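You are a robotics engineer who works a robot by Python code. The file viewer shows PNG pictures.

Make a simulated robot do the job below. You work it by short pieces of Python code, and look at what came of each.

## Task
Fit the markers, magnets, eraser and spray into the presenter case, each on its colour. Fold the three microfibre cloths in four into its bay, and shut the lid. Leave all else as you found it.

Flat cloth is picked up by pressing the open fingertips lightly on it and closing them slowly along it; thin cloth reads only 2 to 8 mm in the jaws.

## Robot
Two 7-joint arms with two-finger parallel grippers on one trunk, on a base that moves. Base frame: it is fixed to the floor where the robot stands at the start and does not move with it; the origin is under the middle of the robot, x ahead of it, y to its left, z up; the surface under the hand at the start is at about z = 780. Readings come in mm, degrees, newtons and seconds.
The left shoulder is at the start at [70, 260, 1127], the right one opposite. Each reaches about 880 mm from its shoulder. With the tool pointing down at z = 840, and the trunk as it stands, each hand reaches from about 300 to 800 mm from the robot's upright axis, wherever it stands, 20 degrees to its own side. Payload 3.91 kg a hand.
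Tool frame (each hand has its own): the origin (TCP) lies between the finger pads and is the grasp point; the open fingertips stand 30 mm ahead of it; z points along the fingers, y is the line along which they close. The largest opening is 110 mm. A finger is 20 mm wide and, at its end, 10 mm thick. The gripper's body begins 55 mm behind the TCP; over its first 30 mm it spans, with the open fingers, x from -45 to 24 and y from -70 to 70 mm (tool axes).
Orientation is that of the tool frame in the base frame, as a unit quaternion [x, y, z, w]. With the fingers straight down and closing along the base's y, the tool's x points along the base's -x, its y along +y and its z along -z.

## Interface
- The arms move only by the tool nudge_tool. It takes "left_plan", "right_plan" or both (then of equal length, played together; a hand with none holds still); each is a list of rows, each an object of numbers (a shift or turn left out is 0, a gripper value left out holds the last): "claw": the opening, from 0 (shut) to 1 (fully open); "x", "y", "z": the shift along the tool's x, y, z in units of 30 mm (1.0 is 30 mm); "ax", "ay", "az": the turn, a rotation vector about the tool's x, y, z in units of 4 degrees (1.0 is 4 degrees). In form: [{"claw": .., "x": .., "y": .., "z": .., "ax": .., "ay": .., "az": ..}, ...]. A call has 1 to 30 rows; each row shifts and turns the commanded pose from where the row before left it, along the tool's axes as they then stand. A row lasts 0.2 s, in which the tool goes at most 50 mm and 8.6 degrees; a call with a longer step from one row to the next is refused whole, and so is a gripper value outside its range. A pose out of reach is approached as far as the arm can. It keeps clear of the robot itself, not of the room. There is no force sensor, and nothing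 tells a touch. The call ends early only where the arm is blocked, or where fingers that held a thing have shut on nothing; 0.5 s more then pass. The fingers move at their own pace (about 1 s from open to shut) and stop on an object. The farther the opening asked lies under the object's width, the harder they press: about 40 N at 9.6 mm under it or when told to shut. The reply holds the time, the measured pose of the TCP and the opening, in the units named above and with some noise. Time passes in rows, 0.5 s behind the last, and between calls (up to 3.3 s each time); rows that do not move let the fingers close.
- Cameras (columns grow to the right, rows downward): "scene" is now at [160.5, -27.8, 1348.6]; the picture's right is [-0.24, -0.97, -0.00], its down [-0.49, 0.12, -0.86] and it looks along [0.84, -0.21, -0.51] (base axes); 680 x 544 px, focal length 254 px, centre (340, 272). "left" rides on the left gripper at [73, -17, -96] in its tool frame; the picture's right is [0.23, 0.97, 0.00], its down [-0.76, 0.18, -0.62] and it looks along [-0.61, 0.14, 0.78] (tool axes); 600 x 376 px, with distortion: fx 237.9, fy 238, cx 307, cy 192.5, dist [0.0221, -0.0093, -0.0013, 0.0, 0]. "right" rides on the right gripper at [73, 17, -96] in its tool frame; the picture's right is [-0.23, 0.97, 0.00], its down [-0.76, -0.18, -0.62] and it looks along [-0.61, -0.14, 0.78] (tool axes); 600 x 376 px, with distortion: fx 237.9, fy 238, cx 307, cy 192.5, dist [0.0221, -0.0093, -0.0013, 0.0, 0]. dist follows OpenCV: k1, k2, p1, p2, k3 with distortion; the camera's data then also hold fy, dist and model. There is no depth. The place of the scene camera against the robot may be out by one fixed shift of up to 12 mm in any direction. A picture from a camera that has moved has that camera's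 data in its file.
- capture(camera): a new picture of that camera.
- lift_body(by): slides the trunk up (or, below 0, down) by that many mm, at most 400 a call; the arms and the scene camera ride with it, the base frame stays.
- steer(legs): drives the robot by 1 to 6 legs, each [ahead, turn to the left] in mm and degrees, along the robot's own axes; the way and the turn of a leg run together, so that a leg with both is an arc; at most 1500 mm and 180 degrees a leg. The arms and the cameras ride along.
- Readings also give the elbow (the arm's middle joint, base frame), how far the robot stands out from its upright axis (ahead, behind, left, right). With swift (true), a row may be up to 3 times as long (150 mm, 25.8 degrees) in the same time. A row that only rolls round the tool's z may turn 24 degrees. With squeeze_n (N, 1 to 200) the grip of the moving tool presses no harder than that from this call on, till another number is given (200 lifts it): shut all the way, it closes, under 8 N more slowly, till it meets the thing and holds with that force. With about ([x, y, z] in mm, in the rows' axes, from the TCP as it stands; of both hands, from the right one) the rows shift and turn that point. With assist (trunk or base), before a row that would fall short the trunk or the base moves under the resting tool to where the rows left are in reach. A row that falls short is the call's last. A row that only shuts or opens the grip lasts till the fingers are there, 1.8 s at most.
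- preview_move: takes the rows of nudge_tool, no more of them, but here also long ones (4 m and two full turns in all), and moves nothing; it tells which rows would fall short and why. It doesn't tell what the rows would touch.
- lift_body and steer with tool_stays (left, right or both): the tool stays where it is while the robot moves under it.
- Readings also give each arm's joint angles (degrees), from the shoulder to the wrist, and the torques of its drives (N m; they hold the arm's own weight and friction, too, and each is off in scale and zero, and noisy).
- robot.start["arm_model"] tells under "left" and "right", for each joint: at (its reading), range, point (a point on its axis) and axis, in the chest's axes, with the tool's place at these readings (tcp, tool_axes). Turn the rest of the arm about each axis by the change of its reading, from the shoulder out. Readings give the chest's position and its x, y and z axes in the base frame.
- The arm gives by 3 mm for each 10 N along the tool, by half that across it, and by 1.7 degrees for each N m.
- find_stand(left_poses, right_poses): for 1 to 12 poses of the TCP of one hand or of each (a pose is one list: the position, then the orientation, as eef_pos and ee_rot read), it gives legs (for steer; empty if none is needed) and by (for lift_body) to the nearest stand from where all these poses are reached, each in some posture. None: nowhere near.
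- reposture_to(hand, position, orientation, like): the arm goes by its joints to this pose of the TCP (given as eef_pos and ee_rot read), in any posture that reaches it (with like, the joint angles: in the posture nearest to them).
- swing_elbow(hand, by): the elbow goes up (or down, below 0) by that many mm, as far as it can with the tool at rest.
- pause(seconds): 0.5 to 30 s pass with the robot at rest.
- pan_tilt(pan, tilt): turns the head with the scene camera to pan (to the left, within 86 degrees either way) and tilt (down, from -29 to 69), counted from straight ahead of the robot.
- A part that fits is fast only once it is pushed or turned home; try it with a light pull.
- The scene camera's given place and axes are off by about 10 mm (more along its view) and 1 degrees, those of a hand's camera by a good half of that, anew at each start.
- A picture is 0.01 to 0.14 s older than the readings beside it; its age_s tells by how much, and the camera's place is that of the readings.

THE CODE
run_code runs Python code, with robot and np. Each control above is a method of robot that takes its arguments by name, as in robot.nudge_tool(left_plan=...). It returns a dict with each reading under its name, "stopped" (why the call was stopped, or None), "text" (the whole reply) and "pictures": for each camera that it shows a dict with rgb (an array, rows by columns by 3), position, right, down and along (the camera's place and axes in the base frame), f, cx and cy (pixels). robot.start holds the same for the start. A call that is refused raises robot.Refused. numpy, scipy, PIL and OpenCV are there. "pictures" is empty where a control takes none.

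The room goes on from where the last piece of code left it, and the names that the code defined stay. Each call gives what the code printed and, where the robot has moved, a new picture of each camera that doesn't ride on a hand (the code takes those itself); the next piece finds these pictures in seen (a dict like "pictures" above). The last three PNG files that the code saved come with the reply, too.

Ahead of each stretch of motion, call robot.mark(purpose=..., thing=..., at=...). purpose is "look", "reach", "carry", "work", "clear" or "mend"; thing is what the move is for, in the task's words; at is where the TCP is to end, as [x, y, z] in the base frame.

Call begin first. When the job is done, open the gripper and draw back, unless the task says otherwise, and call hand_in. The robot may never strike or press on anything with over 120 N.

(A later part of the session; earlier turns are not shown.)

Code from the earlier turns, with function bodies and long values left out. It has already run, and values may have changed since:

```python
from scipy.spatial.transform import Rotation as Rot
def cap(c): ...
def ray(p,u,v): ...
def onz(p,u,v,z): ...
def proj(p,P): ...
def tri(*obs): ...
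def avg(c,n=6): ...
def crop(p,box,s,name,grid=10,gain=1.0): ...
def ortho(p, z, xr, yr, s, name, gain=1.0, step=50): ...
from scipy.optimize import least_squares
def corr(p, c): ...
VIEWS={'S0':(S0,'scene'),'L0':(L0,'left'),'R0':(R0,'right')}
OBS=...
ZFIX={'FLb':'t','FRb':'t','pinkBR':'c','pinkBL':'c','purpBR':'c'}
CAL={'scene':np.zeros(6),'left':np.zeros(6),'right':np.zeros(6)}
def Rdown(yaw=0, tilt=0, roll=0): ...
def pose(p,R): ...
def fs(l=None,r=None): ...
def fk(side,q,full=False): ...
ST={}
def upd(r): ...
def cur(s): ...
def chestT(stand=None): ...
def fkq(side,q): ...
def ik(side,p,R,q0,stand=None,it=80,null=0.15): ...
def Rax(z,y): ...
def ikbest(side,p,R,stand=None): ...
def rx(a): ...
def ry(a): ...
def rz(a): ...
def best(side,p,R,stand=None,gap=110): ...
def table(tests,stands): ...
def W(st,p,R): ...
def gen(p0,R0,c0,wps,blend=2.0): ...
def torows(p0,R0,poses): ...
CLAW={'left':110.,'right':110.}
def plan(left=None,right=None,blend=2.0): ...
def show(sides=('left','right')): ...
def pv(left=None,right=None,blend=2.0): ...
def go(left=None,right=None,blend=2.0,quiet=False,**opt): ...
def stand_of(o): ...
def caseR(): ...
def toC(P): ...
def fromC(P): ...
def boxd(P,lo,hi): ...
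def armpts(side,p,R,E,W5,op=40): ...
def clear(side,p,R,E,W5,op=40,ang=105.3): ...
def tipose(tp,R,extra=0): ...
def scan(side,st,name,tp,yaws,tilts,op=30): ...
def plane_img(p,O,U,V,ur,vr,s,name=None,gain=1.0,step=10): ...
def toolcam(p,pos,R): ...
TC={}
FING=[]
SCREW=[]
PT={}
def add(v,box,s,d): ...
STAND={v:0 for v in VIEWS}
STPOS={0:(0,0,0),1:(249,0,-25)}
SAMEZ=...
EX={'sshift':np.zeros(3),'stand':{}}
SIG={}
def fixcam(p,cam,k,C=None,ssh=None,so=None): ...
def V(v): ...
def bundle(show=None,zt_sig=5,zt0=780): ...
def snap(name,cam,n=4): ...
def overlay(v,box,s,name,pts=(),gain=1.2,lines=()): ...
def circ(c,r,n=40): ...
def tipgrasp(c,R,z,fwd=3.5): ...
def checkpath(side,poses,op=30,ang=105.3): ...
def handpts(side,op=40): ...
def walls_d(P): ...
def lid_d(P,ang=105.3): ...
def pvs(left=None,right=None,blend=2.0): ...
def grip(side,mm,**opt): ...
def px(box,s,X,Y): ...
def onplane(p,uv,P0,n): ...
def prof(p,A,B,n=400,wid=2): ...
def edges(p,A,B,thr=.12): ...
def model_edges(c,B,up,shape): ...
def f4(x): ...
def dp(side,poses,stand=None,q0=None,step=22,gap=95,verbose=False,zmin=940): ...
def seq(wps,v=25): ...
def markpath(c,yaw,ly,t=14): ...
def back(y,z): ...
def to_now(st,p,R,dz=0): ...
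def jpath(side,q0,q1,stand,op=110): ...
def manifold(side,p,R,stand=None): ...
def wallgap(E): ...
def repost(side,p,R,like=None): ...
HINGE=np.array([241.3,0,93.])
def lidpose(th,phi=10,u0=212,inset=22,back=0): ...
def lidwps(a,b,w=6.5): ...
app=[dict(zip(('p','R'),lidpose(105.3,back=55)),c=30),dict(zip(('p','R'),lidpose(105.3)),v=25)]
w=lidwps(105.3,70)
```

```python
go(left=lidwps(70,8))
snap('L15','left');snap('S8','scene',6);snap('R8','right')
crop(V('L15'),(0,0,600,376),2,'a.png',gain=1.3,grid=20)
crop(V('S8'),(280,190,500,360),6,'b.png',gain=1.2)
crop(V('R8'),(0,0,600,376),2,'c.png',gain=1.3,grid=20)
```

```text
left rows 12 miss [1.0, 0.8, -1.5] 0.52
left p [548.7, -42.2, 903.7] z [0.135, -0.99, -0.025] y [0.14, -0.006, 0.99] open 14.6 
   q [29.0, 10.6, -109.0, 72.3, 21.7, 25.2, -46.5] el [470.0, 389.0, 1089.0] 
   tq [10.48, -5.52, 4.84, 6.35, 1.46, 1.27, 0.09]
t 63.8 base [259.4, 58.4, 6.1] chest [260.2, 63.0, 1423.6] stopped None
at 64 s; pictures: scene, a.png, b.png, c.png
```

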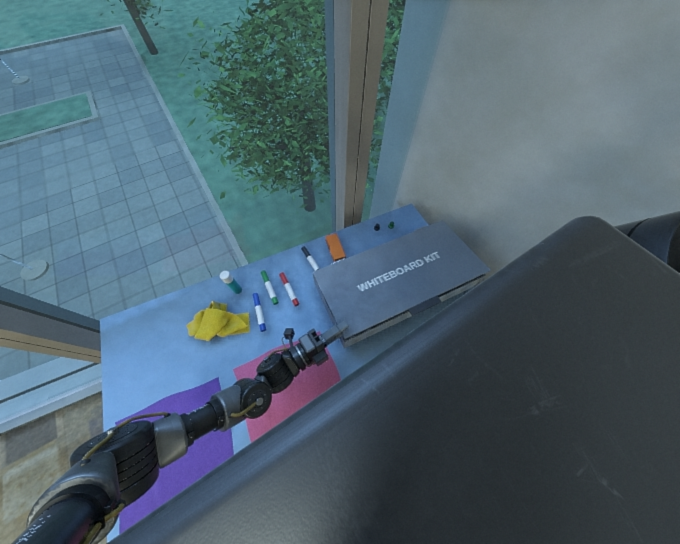

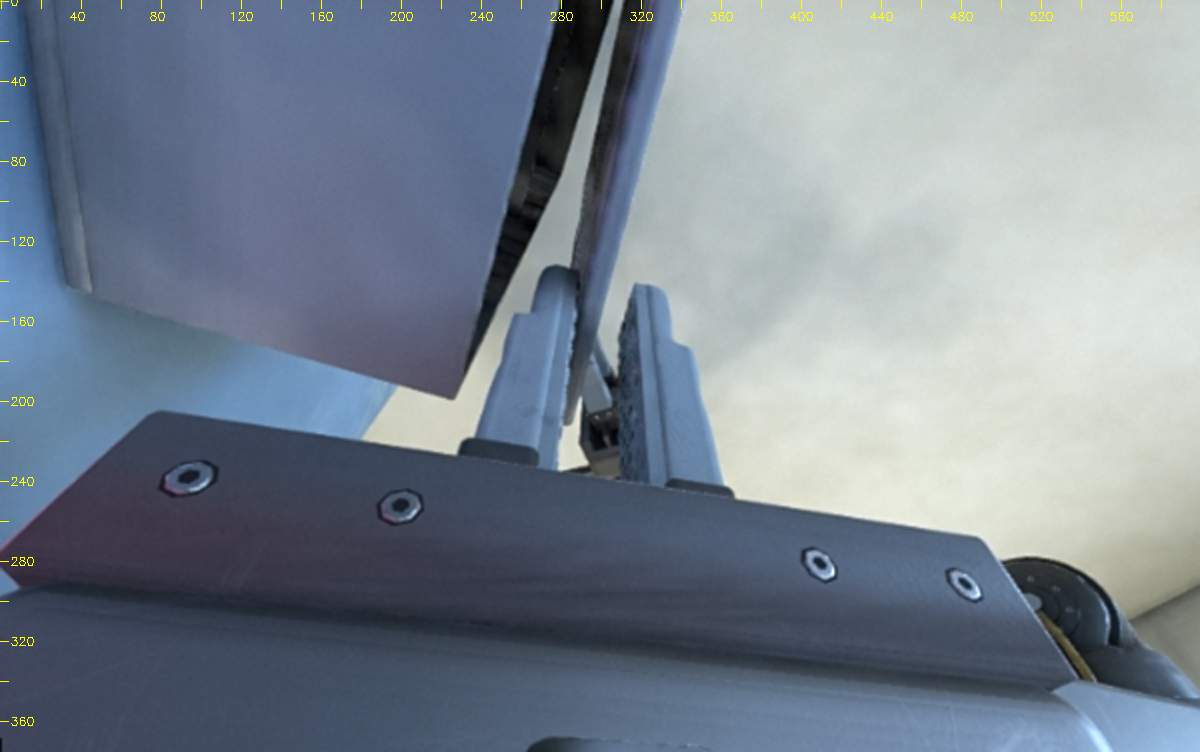

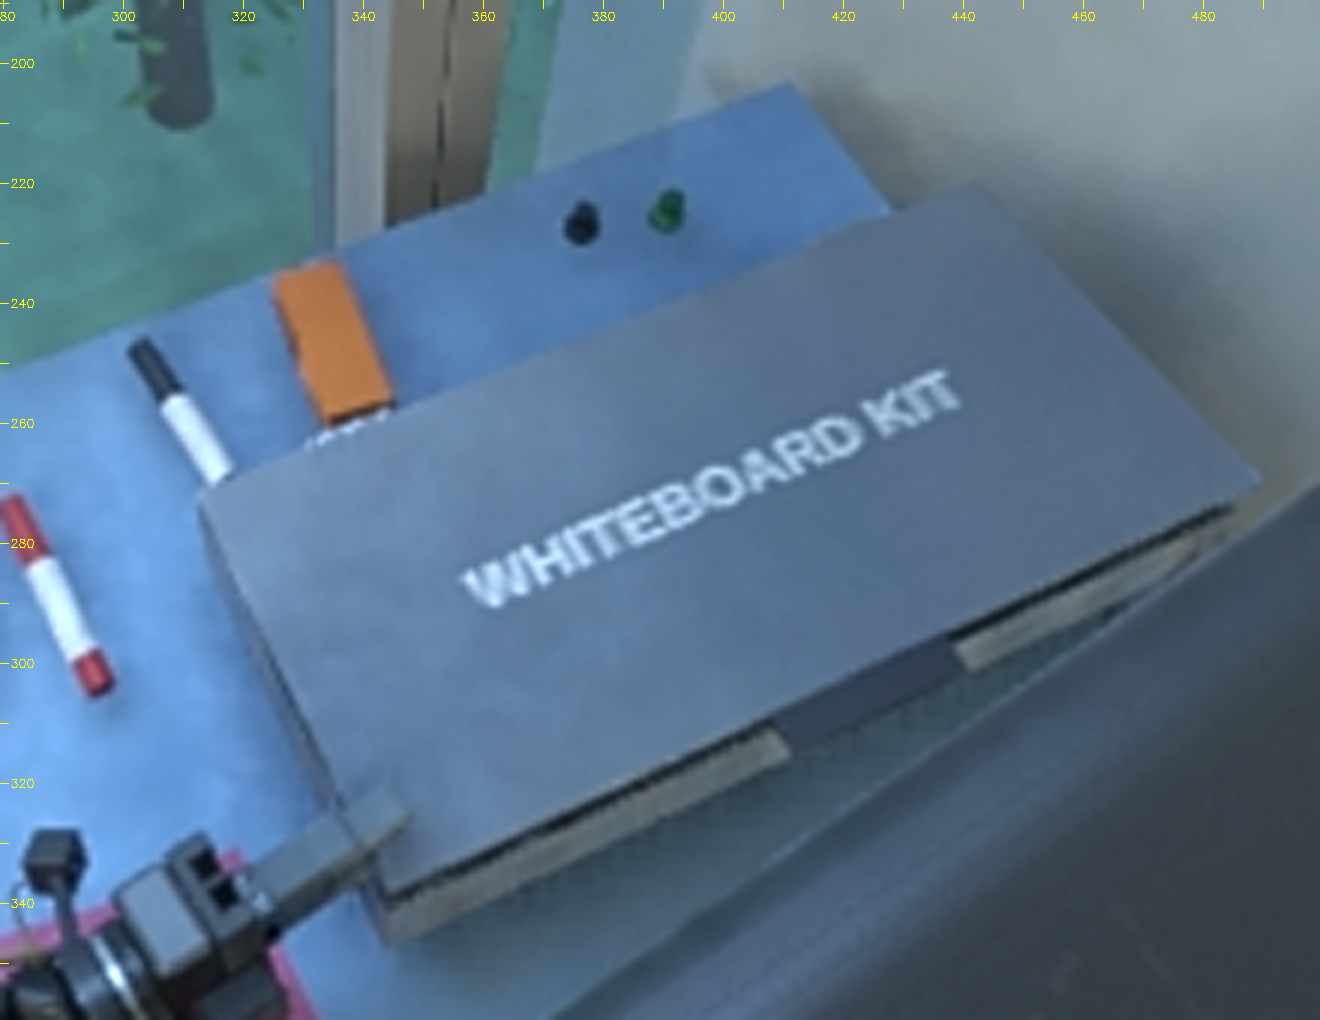

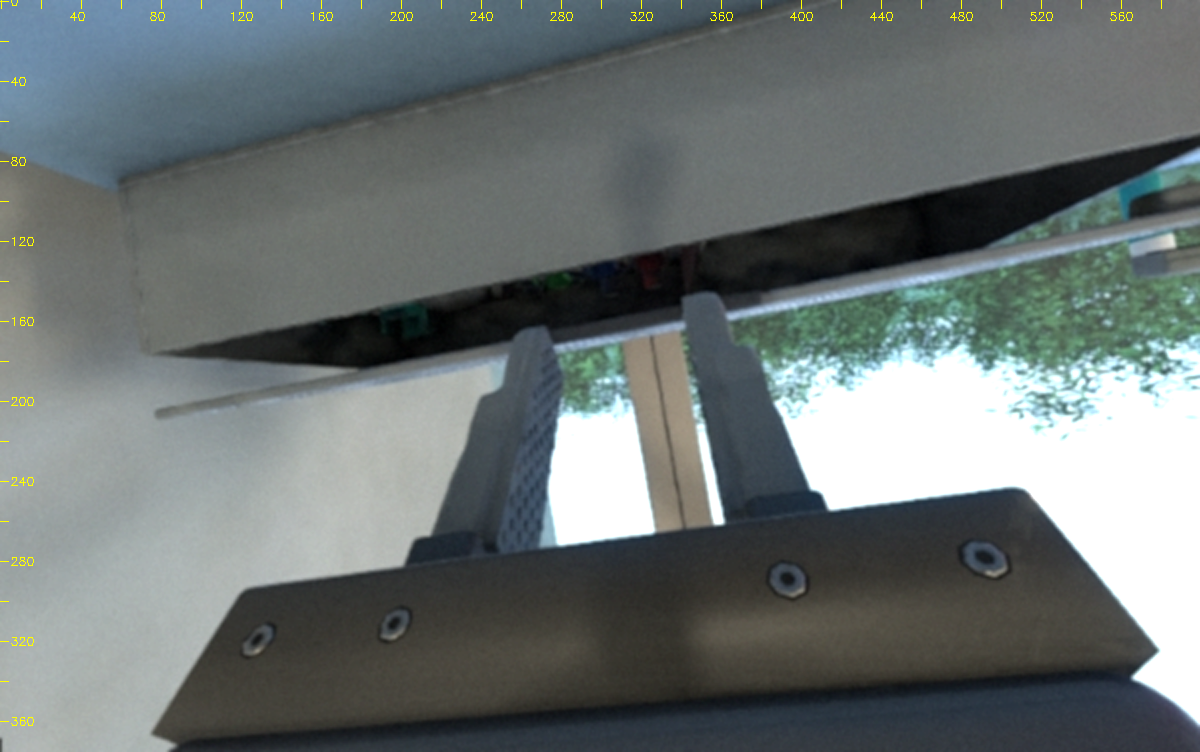

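```python
add('S8',(280,190),6,dict(magK=(586,211),magG=(673,200),eraE=(273,274),eraF=(336,259),eraB=(328,419),eraC=(393,399)))
add('L3',(240,0),6,dict(magK=(331,1312),magG=(272,1350)))
SAMEZ[5]+=['magK','magG'];SAMEZ.append(['eraB','eraC','eraE','eraF']);ZFIX.update(eraA='t',eraD='t')
bundle(show=['magK','magG','eraB','eraC','eraE','eraF'])
Rg=Rdown(0,10);zg=Rg.as_matrix()[:,2]
def out_to(pre,R,y0=None,c=34):
    y=pre[1];y0=y if y0 is None else y0
    return [dict(p=(465,y0,958),R=Rdown(0,48),c=c),dict(p=(650,(y+y0)/2,955),R=Rdown(0,32)),dict(p=(pre[0]-25,y,925),R=Rdown(0,16)),dict(p=pre,R=R)]
def back_to(p0,ps,R,zc=958):
    return [dict(p=p0+[-6,0,60],v=30),dict(p=(p0[0]-50,p0[1],zc-18),R=Rdown(0,20)),dict(p=(650,(p0[1]+ps[1])/2,zc),R=Rdown(0,33)),dict(p=(475,ps[1],zc),R=Rdown(0,48)),dict(p=(425,ps[1],zc-25),R=Rdown(0,44)),dict(p=(ps[0]-3,ps[1],ps[2]+35),R=Rdown(0,16)),dict(p=ps+[0,0,12],R=R,v=25),dict(p=ps,v=10)]
pg=tipgrasp(PT['magG'],Rg,794.5,fwd=1.5);ps=np.array([415,-410,pg[2]-.5])
w=out_to(pg-42*zg,Rg,y0=-320)
print(pvs(right=w+[dict(p=pg)]))
kw,G=plan(right=w+[dict(p=pg)]+back_to(pg,ps,Rg));print(len(kw['right_plan']))
def pvlong(side,wps,blend=2.0):
    # coarser rows so that a long path fits one preview
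    g=gen(*cur(side),CLAW[side],wps,blend);idx=np.unique(np.linspace(0,len(g)-1,min(30,len(g))).round().astype(int))
    t=robot.preview_move(**{side+'_plan':torows(*cur(side),[g[i] for i in idx])})['text']
    return f'{len(g)} '+t.replace(' (1 is at the shoulder)','')[:260]
print(pvlong('right',w+[dict(p=pg)]+back_to(pg,ps,Rg)))
```

```text
{'scene': [-3.46, -8.98, -3.79, -0.59, 0.77, 0.51], 'left': [4.29, 4.01, 0.15, -0.68, 0.32, -0.28], 'right': [0.53, -5.86, -3.31, -0.44, -0.49, -0.12]} zt 781.4 screw [ 23.1 -66.2  46.1  25.4   9.7  55.8  28. ] ssh [ 4.3  0.3 -4.4] {0: [0.11, 0.1, 0.03], 1: [0.15, 1.45, 0.03]}
fing rms 0.46 view rms {'S0': 0.44, 'L0': 0.49, 'R0': 0.39, 'S1': 0.37, 'S2': 0.47, 'L2': 0.24, 'S3': 0.39, 'L3': 0.36, 'R3': 0.48, 'L4': 0.26, 'L6': 0.33, 'L8': 0.34, 'R6': 0.35, 'L12': 0.29, 'S8': 0.41}
magK [875.9, -372.8, 802.8] {}
magG [860.6, -428.3, 802.8] {}
eraB [807.3, -153.6, 811.5] {}
eraC [800.7, -193.4, 811.4] {}
eraE [912.4, -168.1, 811.5] {}
eraF [907.0, -210.9, 811.8] {}
15 every row is in reach
33
33 every row is in reach
at 64 s; pictures: scene
```

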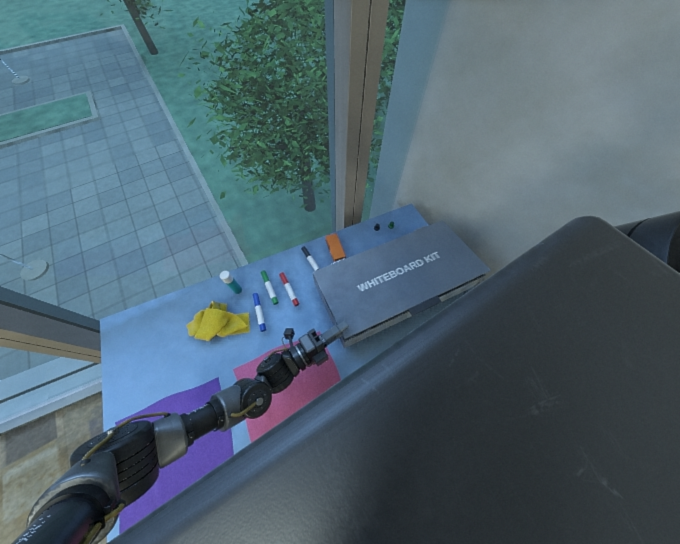

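```python
robot.mark(purpose='reach',thing='green magnet',at=[float(v) for v in pg])
go(right=w)
snap('R9','right',6)
def magl(m,zb=781): return [circ([*m[:2],zb+22],7.6),circ([*m[:2],zb],12),circ([*m[:2],zb+7],12)]
overlay('R9',(230,60,480,200),5,'a.png',pts=[PT['magG'],PT['magK']],lines=magl(PT['magG'])+magl(PT['magK']),gain=1.4)
crop(V('R9'),(0,0,600,376),2,'b.png',gain=1.3,grid=20)
```

```text
right rows 14 miss [-0.4, 1.0, -0.3] 0.19
right p [849.2, -427.3, 865.1] z [0.175, 0.002, -0.985] y [0.002, 1.0, 0.002] open 34.0 
   q [36.9, 42.1, -33.7, 41.3, -57.4, -28.8, 64.3] el [579.0, -406.0, 1206.0] 
   tq [20.27, 16.64, 3.49, 2.02, 0.1, 0.19, -0.01]
t 67.2 base [259.4, 58.4, 6.1] chest [260.1, 62.9, 1423.6] stopped None
at 67 s; pictures: scene, a.png, b.png
```

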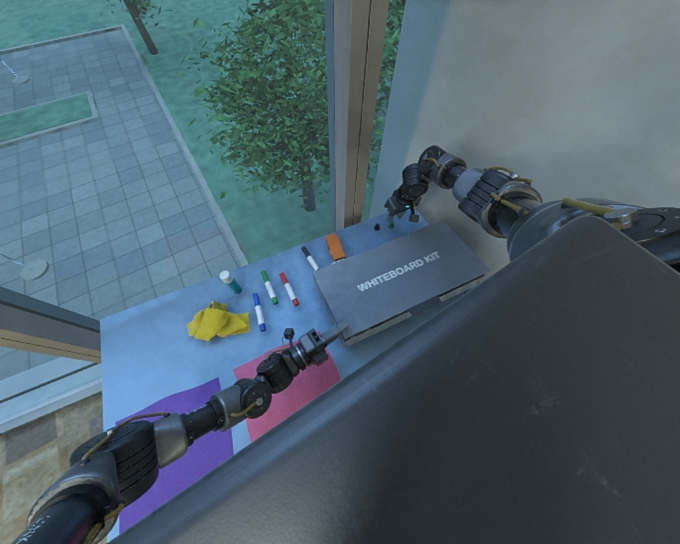

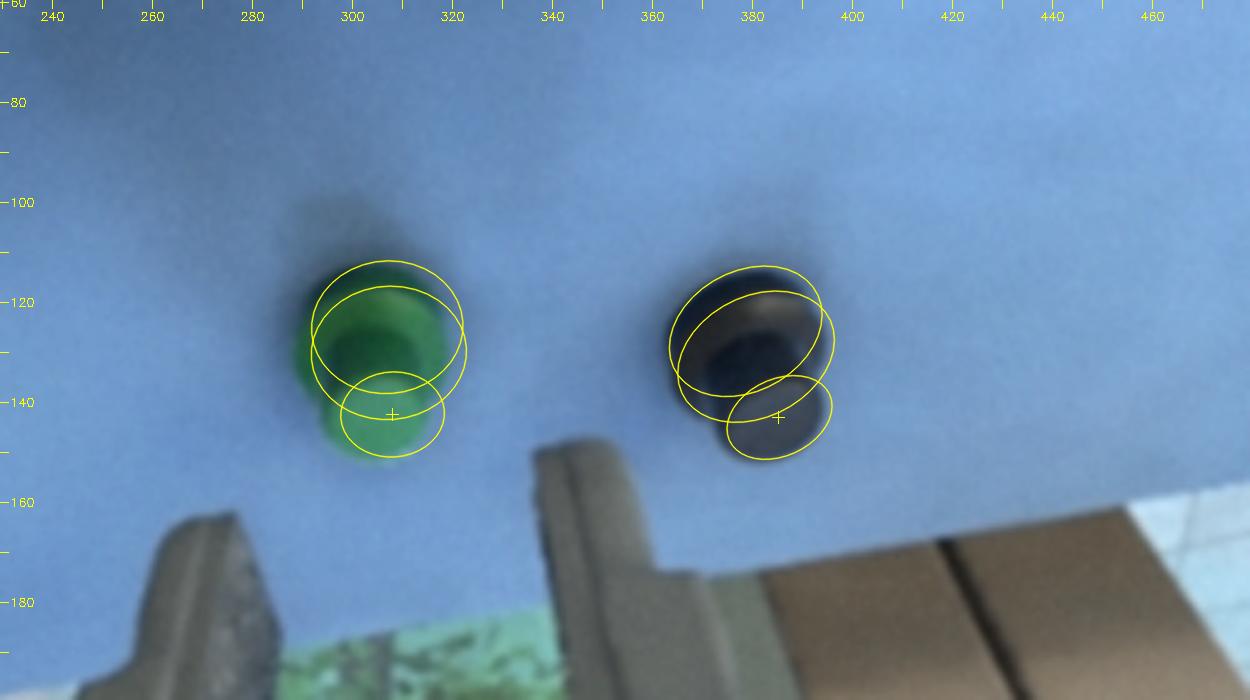

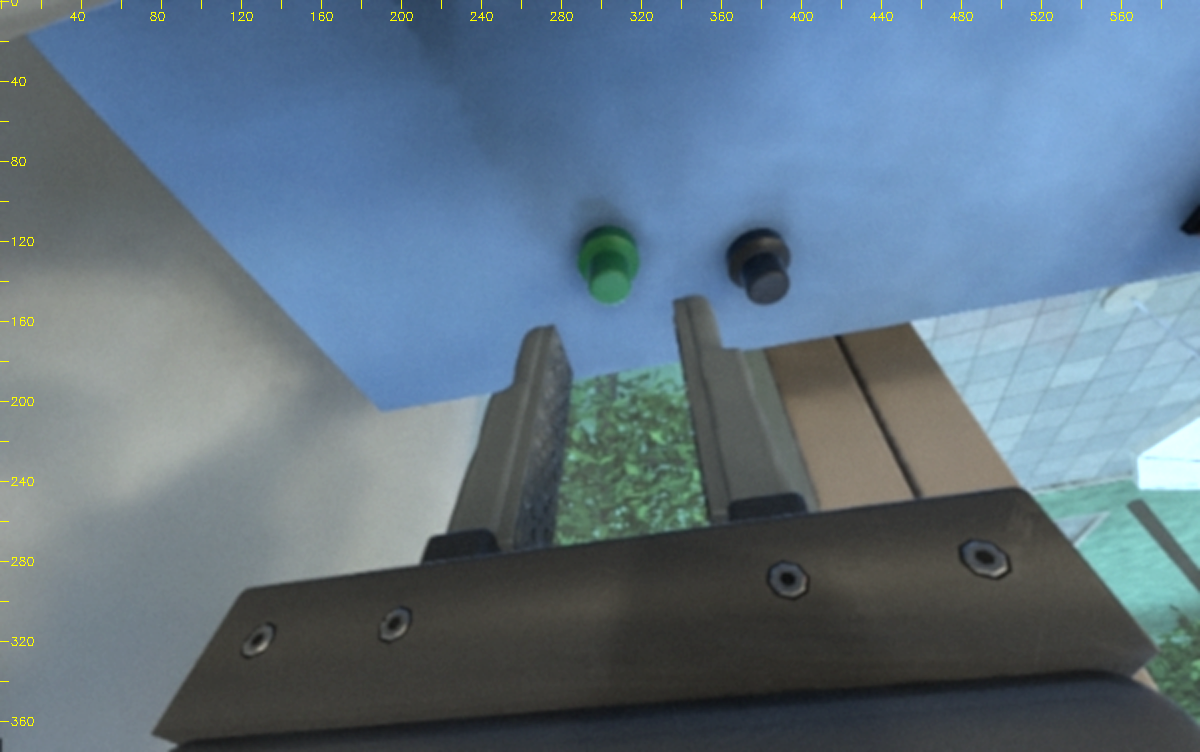

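```python
add('R9',(230,60),5,dict(magG=(375,419),magK=(769,421)));SIG['R9']=.35
FING+= [('right',np.array([10,-17,30.]),np.array(px((230,60),5,236,511))),('right',np.array([10,17,30.]),np.array(px((230,60),5,533,451))),
        ('left',np.array([10,-16,30.]),np.array(px((200,40),6,446,548))),('left',np.array([10,16,30.]),np.array(px((200,40),6,790,628)))]
import inspect
def bundle(show=None,zt_sig=5,zt0=780):
    names=[n for n in OBS if len(OBS[n])>1];ref=max(STPOS);ks=[k for k in STPOS if k!=ref]
    EX['stand'].pop(ref,None)
    X0=[tri(*[(V(v),*uv) for v,uv in OBS[n].items()])[0] for n in names]
    n0=29+3*len(ks)
    x0=np.r_[CAL['scene'],CAL['left'],CAL['right'],780,24,-65,46,25,10,55,30,EX['sshift'],np.zeros(3*len(ks)),np.ravel(X0)]
    IDX={v:[i for i,n in enumerate(names) if v in OBS[n]] for v in VIEWS}
    UV={v:np.array([OBS[names[i]][v] for i in IDX[v]]) for v in VIEWS}
    def res(x,det=False):
        C={'scene':x[0:6],'left':x[6:12],'right':x[12:18]};zt=x[18];sx,sz,y1,y2=x[19:23];fc=x[23:26];ssh=x[26:29]
        so=dict(zip(ks,x[29:n0].reshape(-1,3)));X=x[n0:].reshape(-1,3);r=[];D={}
        for v,(p,c) in VIEWS.items():
            if not IDX[v]: continue
            e=proj(fixcam(p,c,STAND[v],C,ssh,so.get(STAND[v])),X[IDX[v]])-UV[v]; r+=list(e.ravel()/SIG.get(v,.5))
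            if det:
                for i,ee in zip(IDX[v],e): D[names[i],v]=ee
        P=dict(zip(names,X))
        for n in ZFIX:
            if n in P: r.append((P[n][2]-zt-(2 if ZFIX[n]=='c' else 0))/.8)
        for g in SAMEZ:
            z=np.array([P[n][2] for n in g if n in P]); r+=list((z-z.mean())/.3)
        T={s:corr(TC[s],C[s]) for s in TC};fe=[]
        for s,Pf,uv in FING: e=proj(T[s],Pf+np.sign(Pf)*(fc-[10,55,30]))[0]-uv;r+=list(e/.7);fe.append(e)
        for s,i,uv in SCREW: e=proj(T[s],(sx,[-y1,-y2,y2,y1][i],sz))[0]-uv;r+=list(e/.5);fe.append(e)
        D['f']=np.array(fe)
        r+=list(C['scene']/[6,6,10,.7,.7,.7])+list(C['left']/[4,4,6,.5,.5,.5])+list(C['right']/[4,4,6,.5,.5,.5])+[(zt-zt0)/zt_sig,(sx-24)/2]+list((fc-[10,55,30])/.6)+list(ssh/5)
        for k in ks: r+=list(so[k]/[1.0,1.0,.1])
        return D if det else np.array(r)
    s=least_squares(res,x0,loss='soft_l1',f_scale=1.5,x_scale='jac',max_nfev=25)
    x=s.x
    CAL['scene'],CAL['left'],CAL['right']=x[0:6],x[6:12],x[12:18];EX['sshift']=x[26:29];EX['stand']=dict(zip(ks,x[29:n0].reshape(-1,3)));EX['zt']=x[18]
    D=res(x,True);PT.update(dict(zip(names,x[n0:].reshape(-1,3))))
    print({k:v.round(2).tolist() for k,v in CAL.items()},'zt',x[18].round(1),'screw',x[19:26].round(1),'ssh',x[26:29].round(1),{k:v.round(2).tolist() for k,v in EX['stand'].items()})
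    print('fing',D['f'][:len(FING)].round(1).tolist(),'\nview rms',{v:round(float(np.sqrt(np.mean([D[n,v]**2 for n in names if v in OBS[n]]))),2) for v in VIEWS if IDX[v]})
    for n in (names if show is None else show): print(n,PT[n].round(1).tolist(),{v:D[n,v].round(1).tolist() for v in OBS[n] if np.abs(D[n,v]).max()>.9})
bundle(show=['magK','magG'])
mG=onz(V('R9'),*OBS['magG']['R9'],803);print(mG)
pg=tipgrasp(mG,Rg,794.5,fwd=1.0)
go(right=[dict(p=pg,R=Rg,v=24)])
grip('right',0,squeeze_n=25)
pG,RG_=cur('right')
snap('R10','right')
overlay('R10',(260,120,360,210),9,'a.png',lines=magl(mG),gain=1.6)
```

```text
{'scene': [-3.93, -9.4, -3.91, -0.58, 0.78, 0.53], 'left': [4.32, 3.42, 0.34, -0.7, 0.31, -0.27], 'right': [0.56, -6.53, -3.17, -0.45, -0.51, -0.1]} zt 780.8 screw [ 23.2 -65.5  46.4  25.5   9.7  56.1  29. ] ssh [ 3.7 -0.  -5.5] {0: [0.3, -0.0, 0.04], 1: [0.26, 1.23, 0.04]}
fing [[1.0, 0.4], [0.8, 0.3], [-0.2, 0.7], [-0.4, -1.0], [0.4, -0.8], [1.0, -0.2], [-0.2, -0.4], [-0.0, -0.3], [-0.4, -0.4], [0.1, 0.5], [0.2, -0.1]] 
view rms {'S0': 0.44, 'L0': 0.49, 'R0': 0.39, 'S1': 0.38, 'S2': 0.47, 'L2': 0.26, 'S3': 0.4, 'L3': 0.38, 'R3': 0.47, 'L4': 0.26, 'L6': 0.33, 'L8': 0.35, 'R6': 0.36, 'L12': 0.3, 'S8': 0.35, 'R9': 0.02}
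magK [876.0, -374.0, 802.1] {}
magG [860.6, -430.8, 802.1] {}
[ 859.83694167 -430.68144339  803.        ]
right rows 4 miss [0.4, 0.3, 0.1] 0.29
right p [856.0, -430.4, 824.1] z [0.169, -0.002, -0.986] y [-0.002, 1.0, -0.002] open 34.0 
   q [44.2, 33.8, -37.0, 15.3, -48.0, -21.2, 47.9] el [621.0, -355.0, 1208.0] 
   tq [21.23, 14.66, 1.31, 2.18, 0.1, 0.06, 0.05]
t 68.3 base [259.4, 58.4, 6.1] chest [260.4, 63.3, 1423.6] stopped None
grip {'right': 14.5} None
at 70 s; pictures: scene, a.png
```

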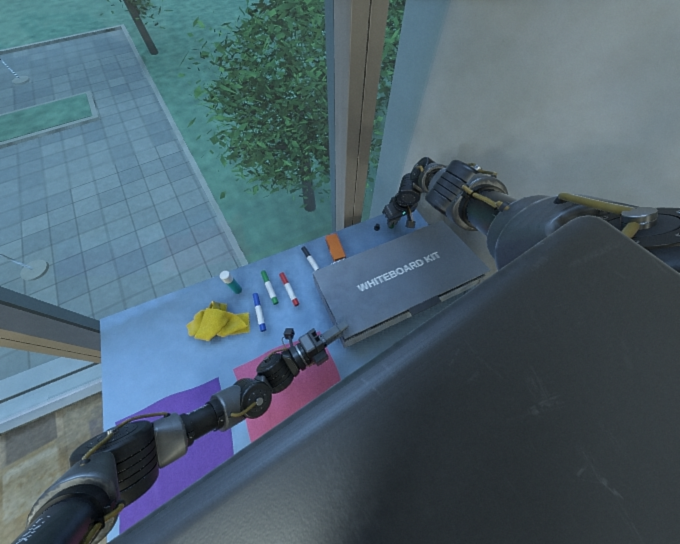

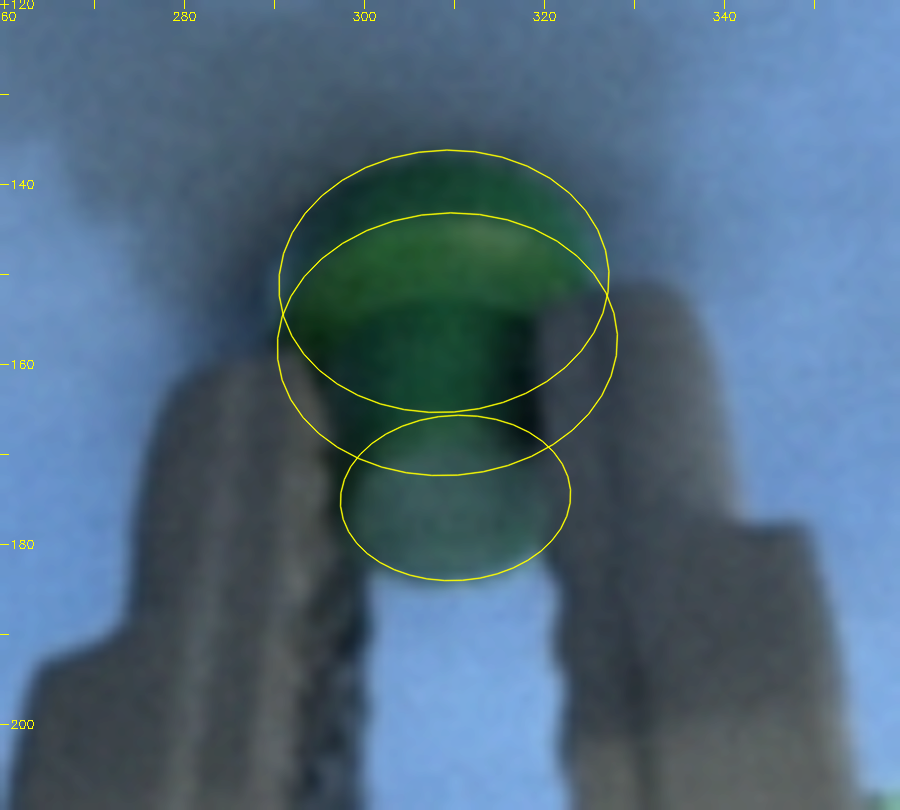

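```python
psG=np.array([415,-420,pG[2]-.8]);w=back_to(pG,psG,Rg)
t=pvs(right=w);print(t);assert 'every row' in t
robot.mark(purpose='carry',thing='green magnet (to the free table until the lid is open again)',at=[float(v) for v in psG])
go(right=w)
assert not ST['stopped']
robot.mark(purpose='clear',thing='green magnet',at=[float(v) for v in psG+[0,0,40]])
grip('right',34)
p,R=cur('right');STG={'G':p+R.apply(RG_.inv().apply(mG-pG))};print(STG)
snap('R11','right');overlay('R11',(260,120,360,210),8,'a.png',lines=magl(STG['G']),gain=1.6)
def from_stage(p0,pre,R,c=34,zc=958):
    return [dict(p=p0+[-3,0,40],R=Rdown(0,15),v=30),dict(p=(425,p0[1],zc-25),R=Rdown(0,44)),dict(p=(475,p0[1],zc),R=Rdown(0,48),c=c),dict(p=(650,(p0[1]+pre[1])/2,zc-3),R=Rdown(0,32)),dict(p=(pre[0]-25,pre[1],925),R=R*Rot.from_euler('y',-6,degrees=True)),dict(p=pre,R=R)]
mK=onz(V('R9'),*OBS['magK']['R9'],803);pg=tipgrasp(mK,Rg,794.5,fwd=1.0)
w=from_stage(p,pg-30*zg,Rg)+[dict(p=pg,v=20)];print(pvs(right=w))
```

```text
21 every row is in reach
right rows 21 miss [-0.3, -1.7, 0.6] 0.36
right p [414.7, -421.7, 824.0] z [0.173, -0.001, -0.985] y [-0.006, 1.0, -0.003] open 14.5 
   q [-25.9, 73.1, -60.0, 104.3, 8.0, -29.0, 83.6] el [351.0, -545.0, 1294.0] 
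   tq [-2.14, 17.78, -0.89, 1.92, -0.09, 0.28, 0.0]
t 74.2 base [259.4, 58.4, 6.1] chest [259.9, 63.3, 1423.1] stopped None
grip {'right': 34.3} None
{'G': array([ 418.56146628, -421.17468264,  801.42073021])}
20 every row is in reach
at 75 s; pictures: scene, a.png
```

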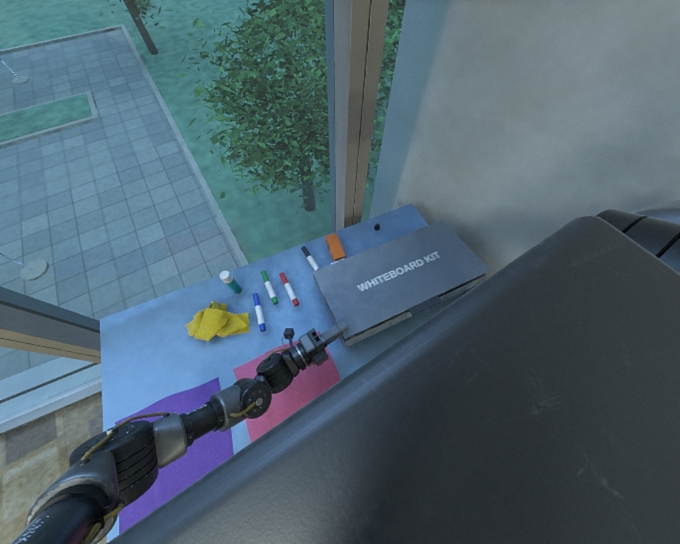

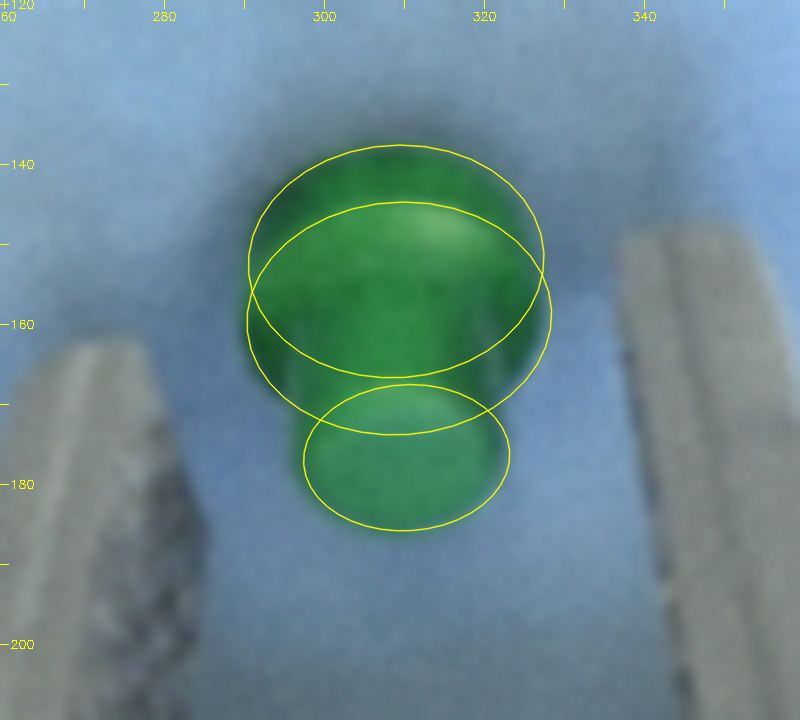

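```python
robot.mark(purpose='reach',thing='black magnet',at=[float(v) for v in pg])
go(right=w)
snap('R12','right');overlay('R12',(260,120,360,210),8,'a.png',lines=magl(mK),gain=1.6)
grip('right',0,squeeze_n=25)
pG,RG_=cur('right')
snap('R13','right');overlay('R13',(260,120,360,210),8,'b.png',lines=magl(mK),gain=1.8)
crop(V('R13'),(0,0,600,376),2,'c.png',gain=1.3,grid=20)
```

```text
right rows 20 miss [-0.7, 0.6, 0.8] 0.42
right p [870.3, -373.7, 824.8] z [0.177, 0.006, -0.984] y [-0.003, 1.0, 0.006] open 34.3 
   q [43.8, 34.1, -50.4, 29.2, -49.6, -19.9, 67.5] el [617.0, -353.0, 1201.0] 
   tq [21.84, 12.67, 2.83, 1.71, 0.27, 0.05, 0.09]
t 79.4 base [259.4, 58.4, 6.1] chest [260.3, 63.0, 1423.4] stopped None
grip {'right': 14.5} None
at 81 s; pictures: scene, a.png, b.png, c.png
```

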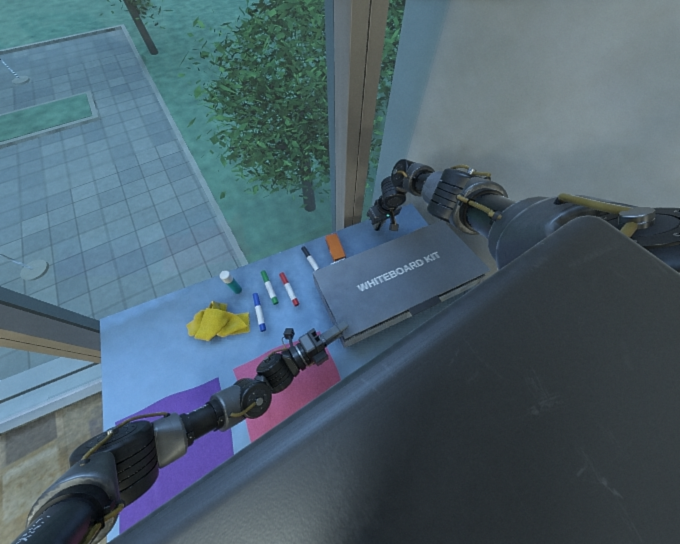

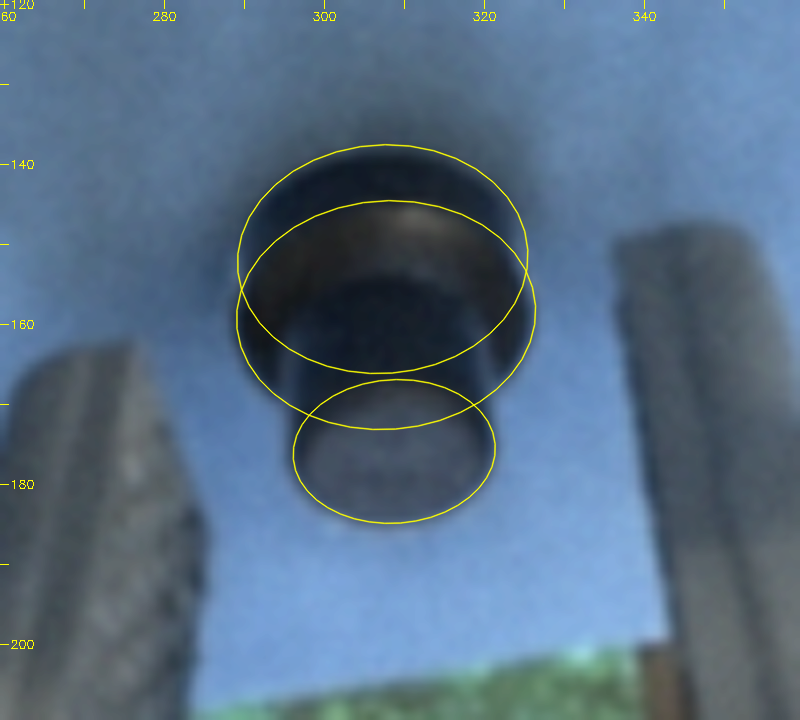

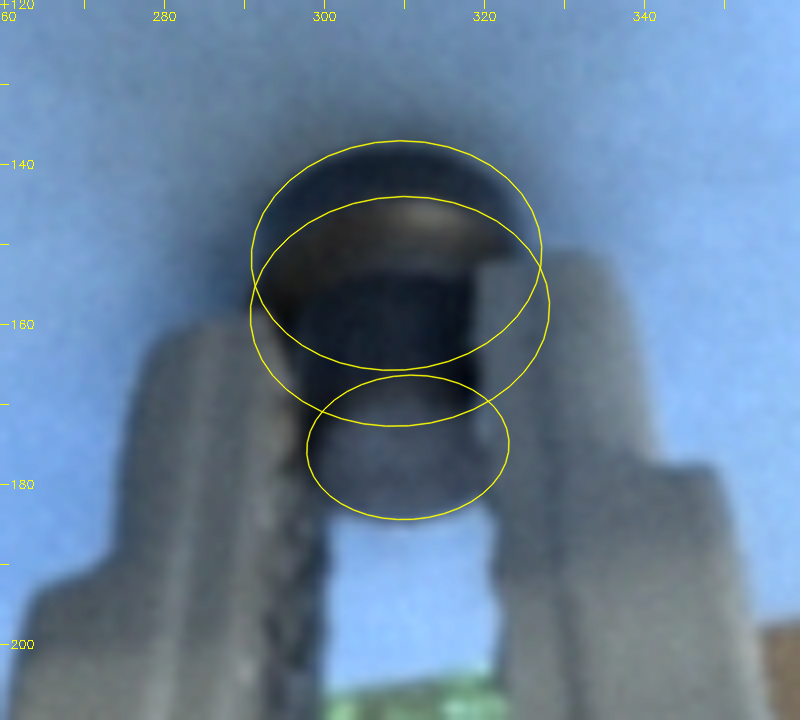

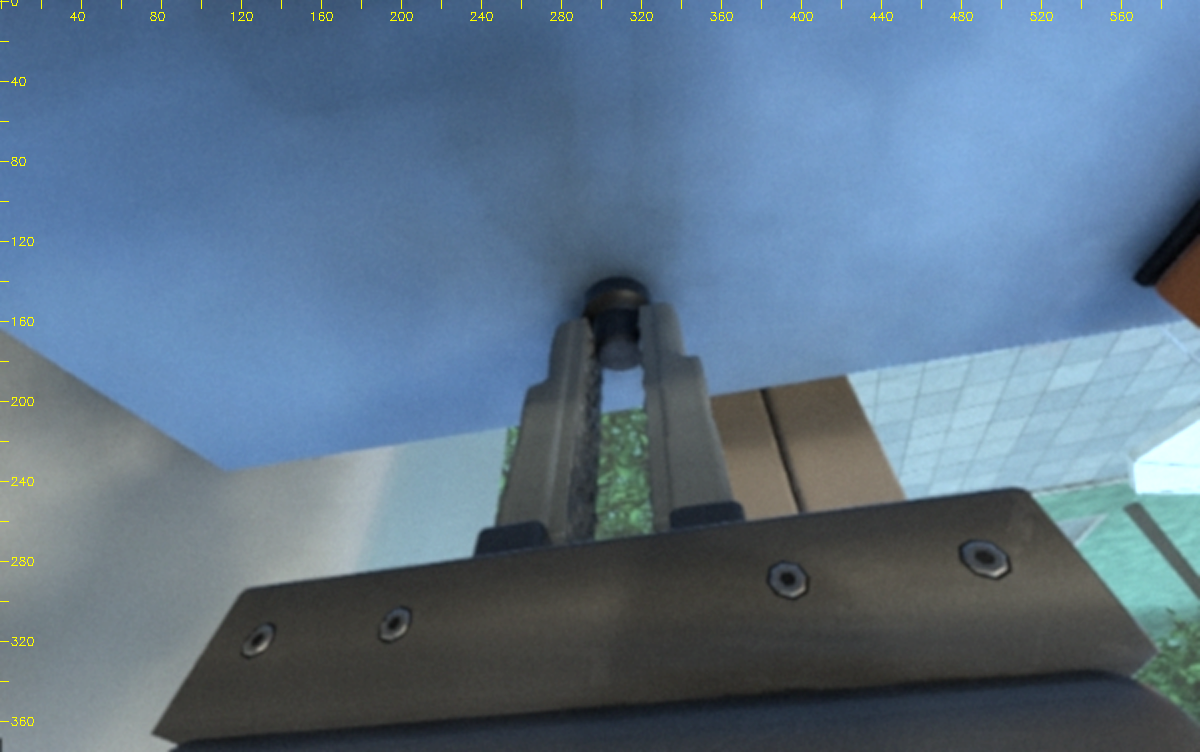

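```python
psK=np.array([415,-352,pG[2]-.8]);w=back_to(pG,psK,Rg)
t=pvs(right=w);print(t);assert 'every row' in t
robot.mark(purpose='carry',thing='black magnet (to the free table until the lid is open again)',at=[float(v) for v in psK])
go(right=w)
assert not ST['stopped']
robot.mark(purpose='clear',thing='black magnet',at=[float(v) for v in psK+[0,0,40]])
grip('right',34)
p,R=cur('right');STG['K']=p+R.apply(RG_.inv().apply(mK-pG));print(STG)
snap('R14','right');overlay('R14',(180,100,380,220),5,'a.png',lines=magl(STG['K'])+magl(STG['G']),gain=1.6)
ec=np.mean([PT[n] for n in('eraB','eraC','eraE','eraF')],0);eyaw=-8.4
Re=Rdown(eyaw,10);ze=Re.as_matrix()[:,2];pe=tipgrasp(ec,Re,795.5,fwd=0)
w=from_stage(p,pe-48*ze,Re,c=66);t=pvs(right=w+[dict(p=pe)]);print(t);assert 'every row' in t
robot.mark(purpose='reach',thing='eraser',at=[float(v) for v in pe])
go(right=w)
def rect(c,yaw,l,w_,z):
    A=Rot.from_euler('z',yaw,degrees=True);return A.apply([[l/2,w_/2,0],[l/2,-w_/2,0],[-l/2,-w_/2,0],[-l/2,w_/2,0],[l/2,w_/2,0]])+[c[0],c[1],z]
snap('R15','right',6);overlay('R15',(200,20,560,230),4,'b.png',lines=[rect(ec,eyaw,107,42,811)],gain=1.4)
```

```text
21 every row is in reach
right rows 21 miss [0.1, 1.5, 0.7] 0.16
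right p [415.1, -350.5, 824.9] z [0.173, -0.002, -0.985] y [0.002, 1.0, -0.002] open 14.5 
   q [-27.1, 66.4, -55.6, 111.1, 6.8, -40.7, 78.7] el [330.0, -529.0, 1261.0] 
   tq [-2.37, 16.95, 0.12, 2.71, 0.17, 0.11, 0.03]
t 85.5 base [259.3, 58.4, 6.1] chest [260.0, 63.2, 1424.6] stopped None
grip {'right': 34.3} None
{'G': array([ 418.56146628, -421.17468264,  801.42073021]), 'K': array([ 420.19818964, -350.20889961,  801.48951864])}
20 every row is in reach
right rows 19 miss [0.2, 0.4, 1.3] 0.29
right p [843.8, -179.5, 873.6] z [0.17, -0.02, -0.985] y [0.146, 0.989, 0.005] open 66.5 
   q [44.2, 30.7, -60.0, 66.3, -63.7, -40.2, 118.1] el [622.0, -330.0, 1192.0] 
   tq [22.7, 7.15, 5.38, 2.6, 0.24, -0.01, -0.04]
t 90.5 base [259.4, 58.4, 6.1] chest [260.2, 63.0, 1424.0] stopped None
at 90 s; pictures: scene, a.png, b.png
```

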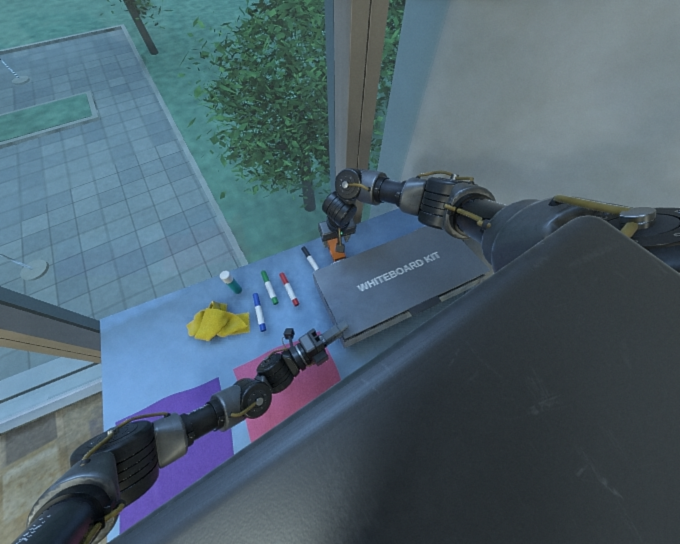

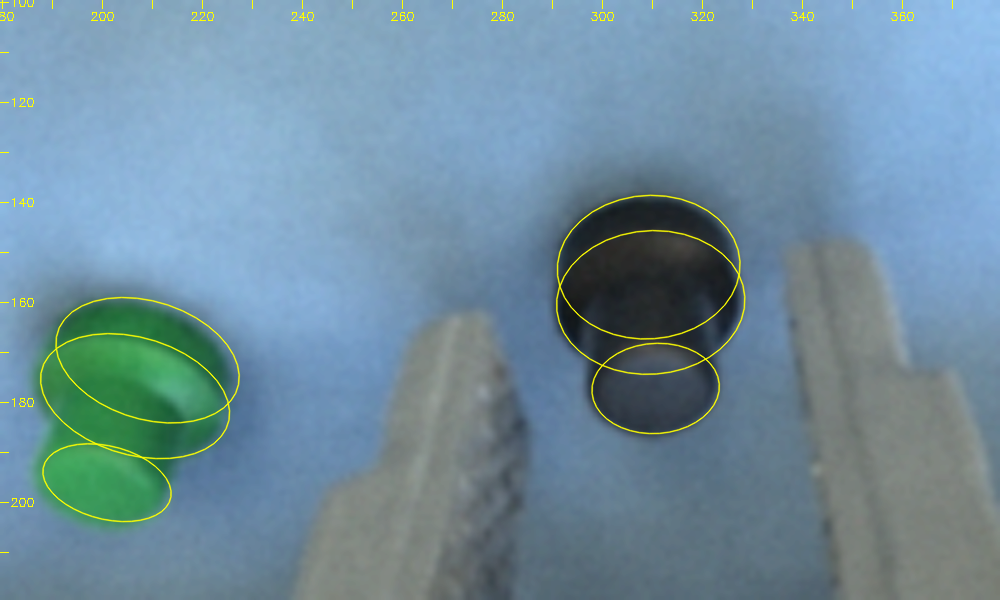

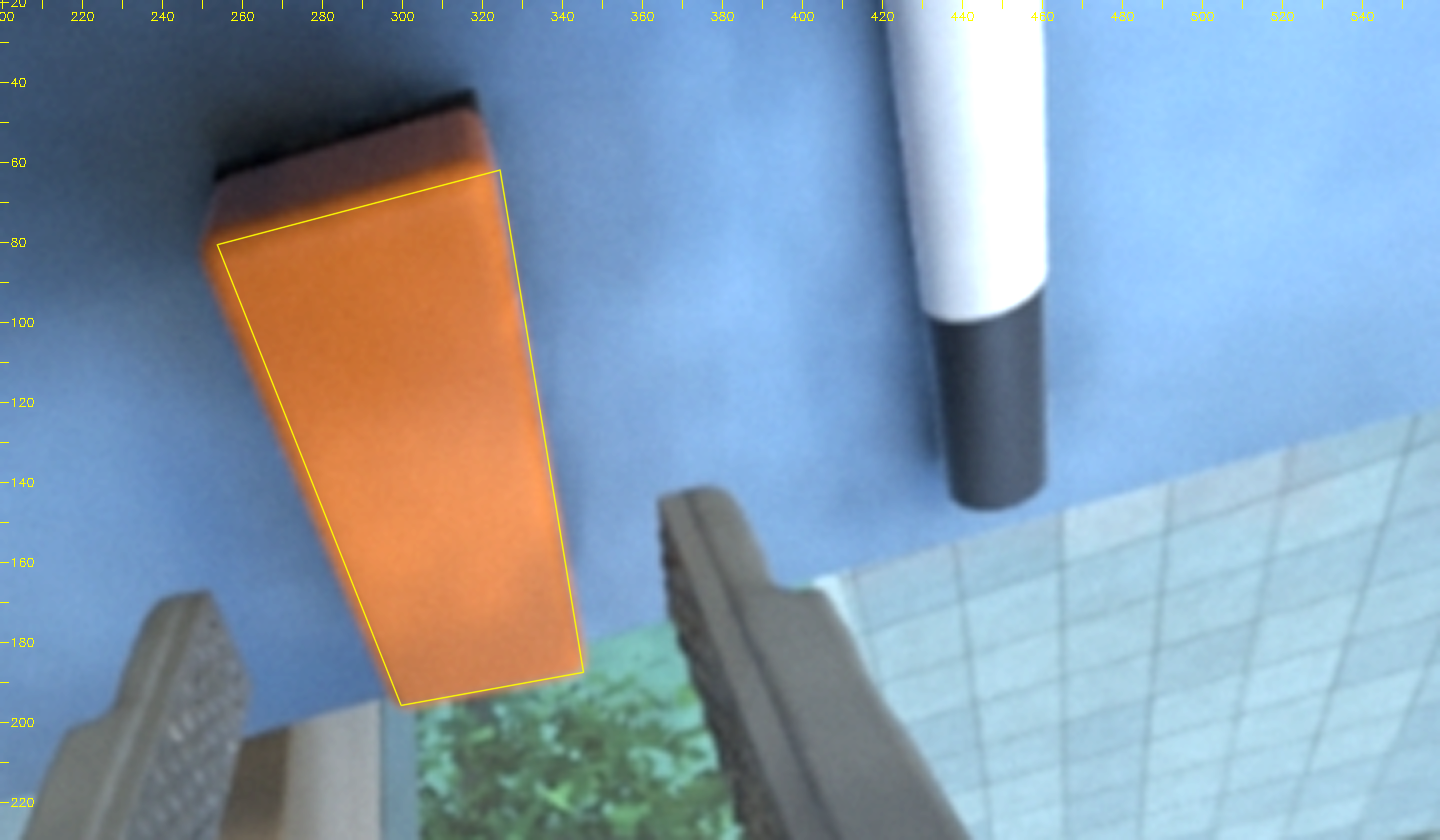

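```python
c=V('R15');b=(200,20)
E4=np.array([onz(c,*px(b,4,*q),809.5) for q in[(201,250),(493,160),(589,672),(396,714)]]);print(E4.round(1))
ec=E4.mean(0);d=(E4[2]+E4[3]-E4[0]-E4[1])/2;eyaw=np.degrees(np.arctan2(d[1],d[0]));print(ec,eyaw,np.linalg.norm(d),np.linalg.norm(E4[0]-E4[1]),np.linalg.norm(E4[2]-E4[3]))
print('marker',[onz(c,*px(b,4,*q),790).round(1).tolist() for q in[(965,0),(986,290),(998,485)]])
Re=Rdown(eyaw,10);pe=tipgrasp(ec,Re,795.5,fwd=0)
go(right=[dict(p=pe,R=Re,v=24)])
grip('right',0,squeeze_n=30)
pG,RG_=cur('right')
def back_hi(p0,ps,R,zc=982,y=-440):
    return [dict(p=p0+[0,0,70],v=30),dict(p=(p0[0]-25,p0[1]-30,zc-25),R=Rdown(0,20)),dict(p=(660,(p0[1]+2*y)/3,zc),R=Rdown(0,33)),dict(p=(500,y,zc),R=Rdown(0,42)),dict(p=(ps[0]+15,ps[1],zc-15),R=Rdown(0,42)),dict(p=(ps[0]-3,ps[1],ps[2]+45),R=Rdown(0,16)),dict(p=ps+[0,0,14],R=R,v=25),dict(p=ps,v=10)]
psE=np.array([398,-495,pG[2]-.8]);w=back_hi(pG,psE,Rdown(-1.6,10));print(pvs(right=w))
snap('R16','right');crop(V('R16'),(150,20,480,260),3,'a.png',gain=1.4)
```

```text
[[ 801.3 -198.   809.5]
 [ 806.1 -153.8  809.5]
 [ 915.2 -167.9  809.5]
 [ 911.  -213.4  809.5]]
[ 858.41604344 -183.29482301  809.5       ] -7.69871066286999 110.37615448117603 44.37436599771901 45.68634490227339
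marker [[819.4, -84.9, 790.0], [867.5, -80.0, 790.0], [915.2, -75.6, 790.0]]
right rows 5 miss [-0.4, -1.1, -0.9] 0.2
right p [852.9, -183.7, 824.1] z [0.174, -0.022, -0.984] y [0.136, 0.991, 0.002] open 66.5 
   q [43.2, 26.7, -63.0, 53.6, -52.5, -35.7, 106.8] el [622.0, -305.0, 1178.0] 
   tq [24.4, 5.63, 4.39, 2.47, 0.25, 0.04, 0.01]
t 91.9 base [259.4, 58.4, 6.1] chest [260.2, 63.0, 1424.0] stopped None
grip {'right': 43.9} None
24 every row is in reach
at 93 s; pictures: scene, a.png
```

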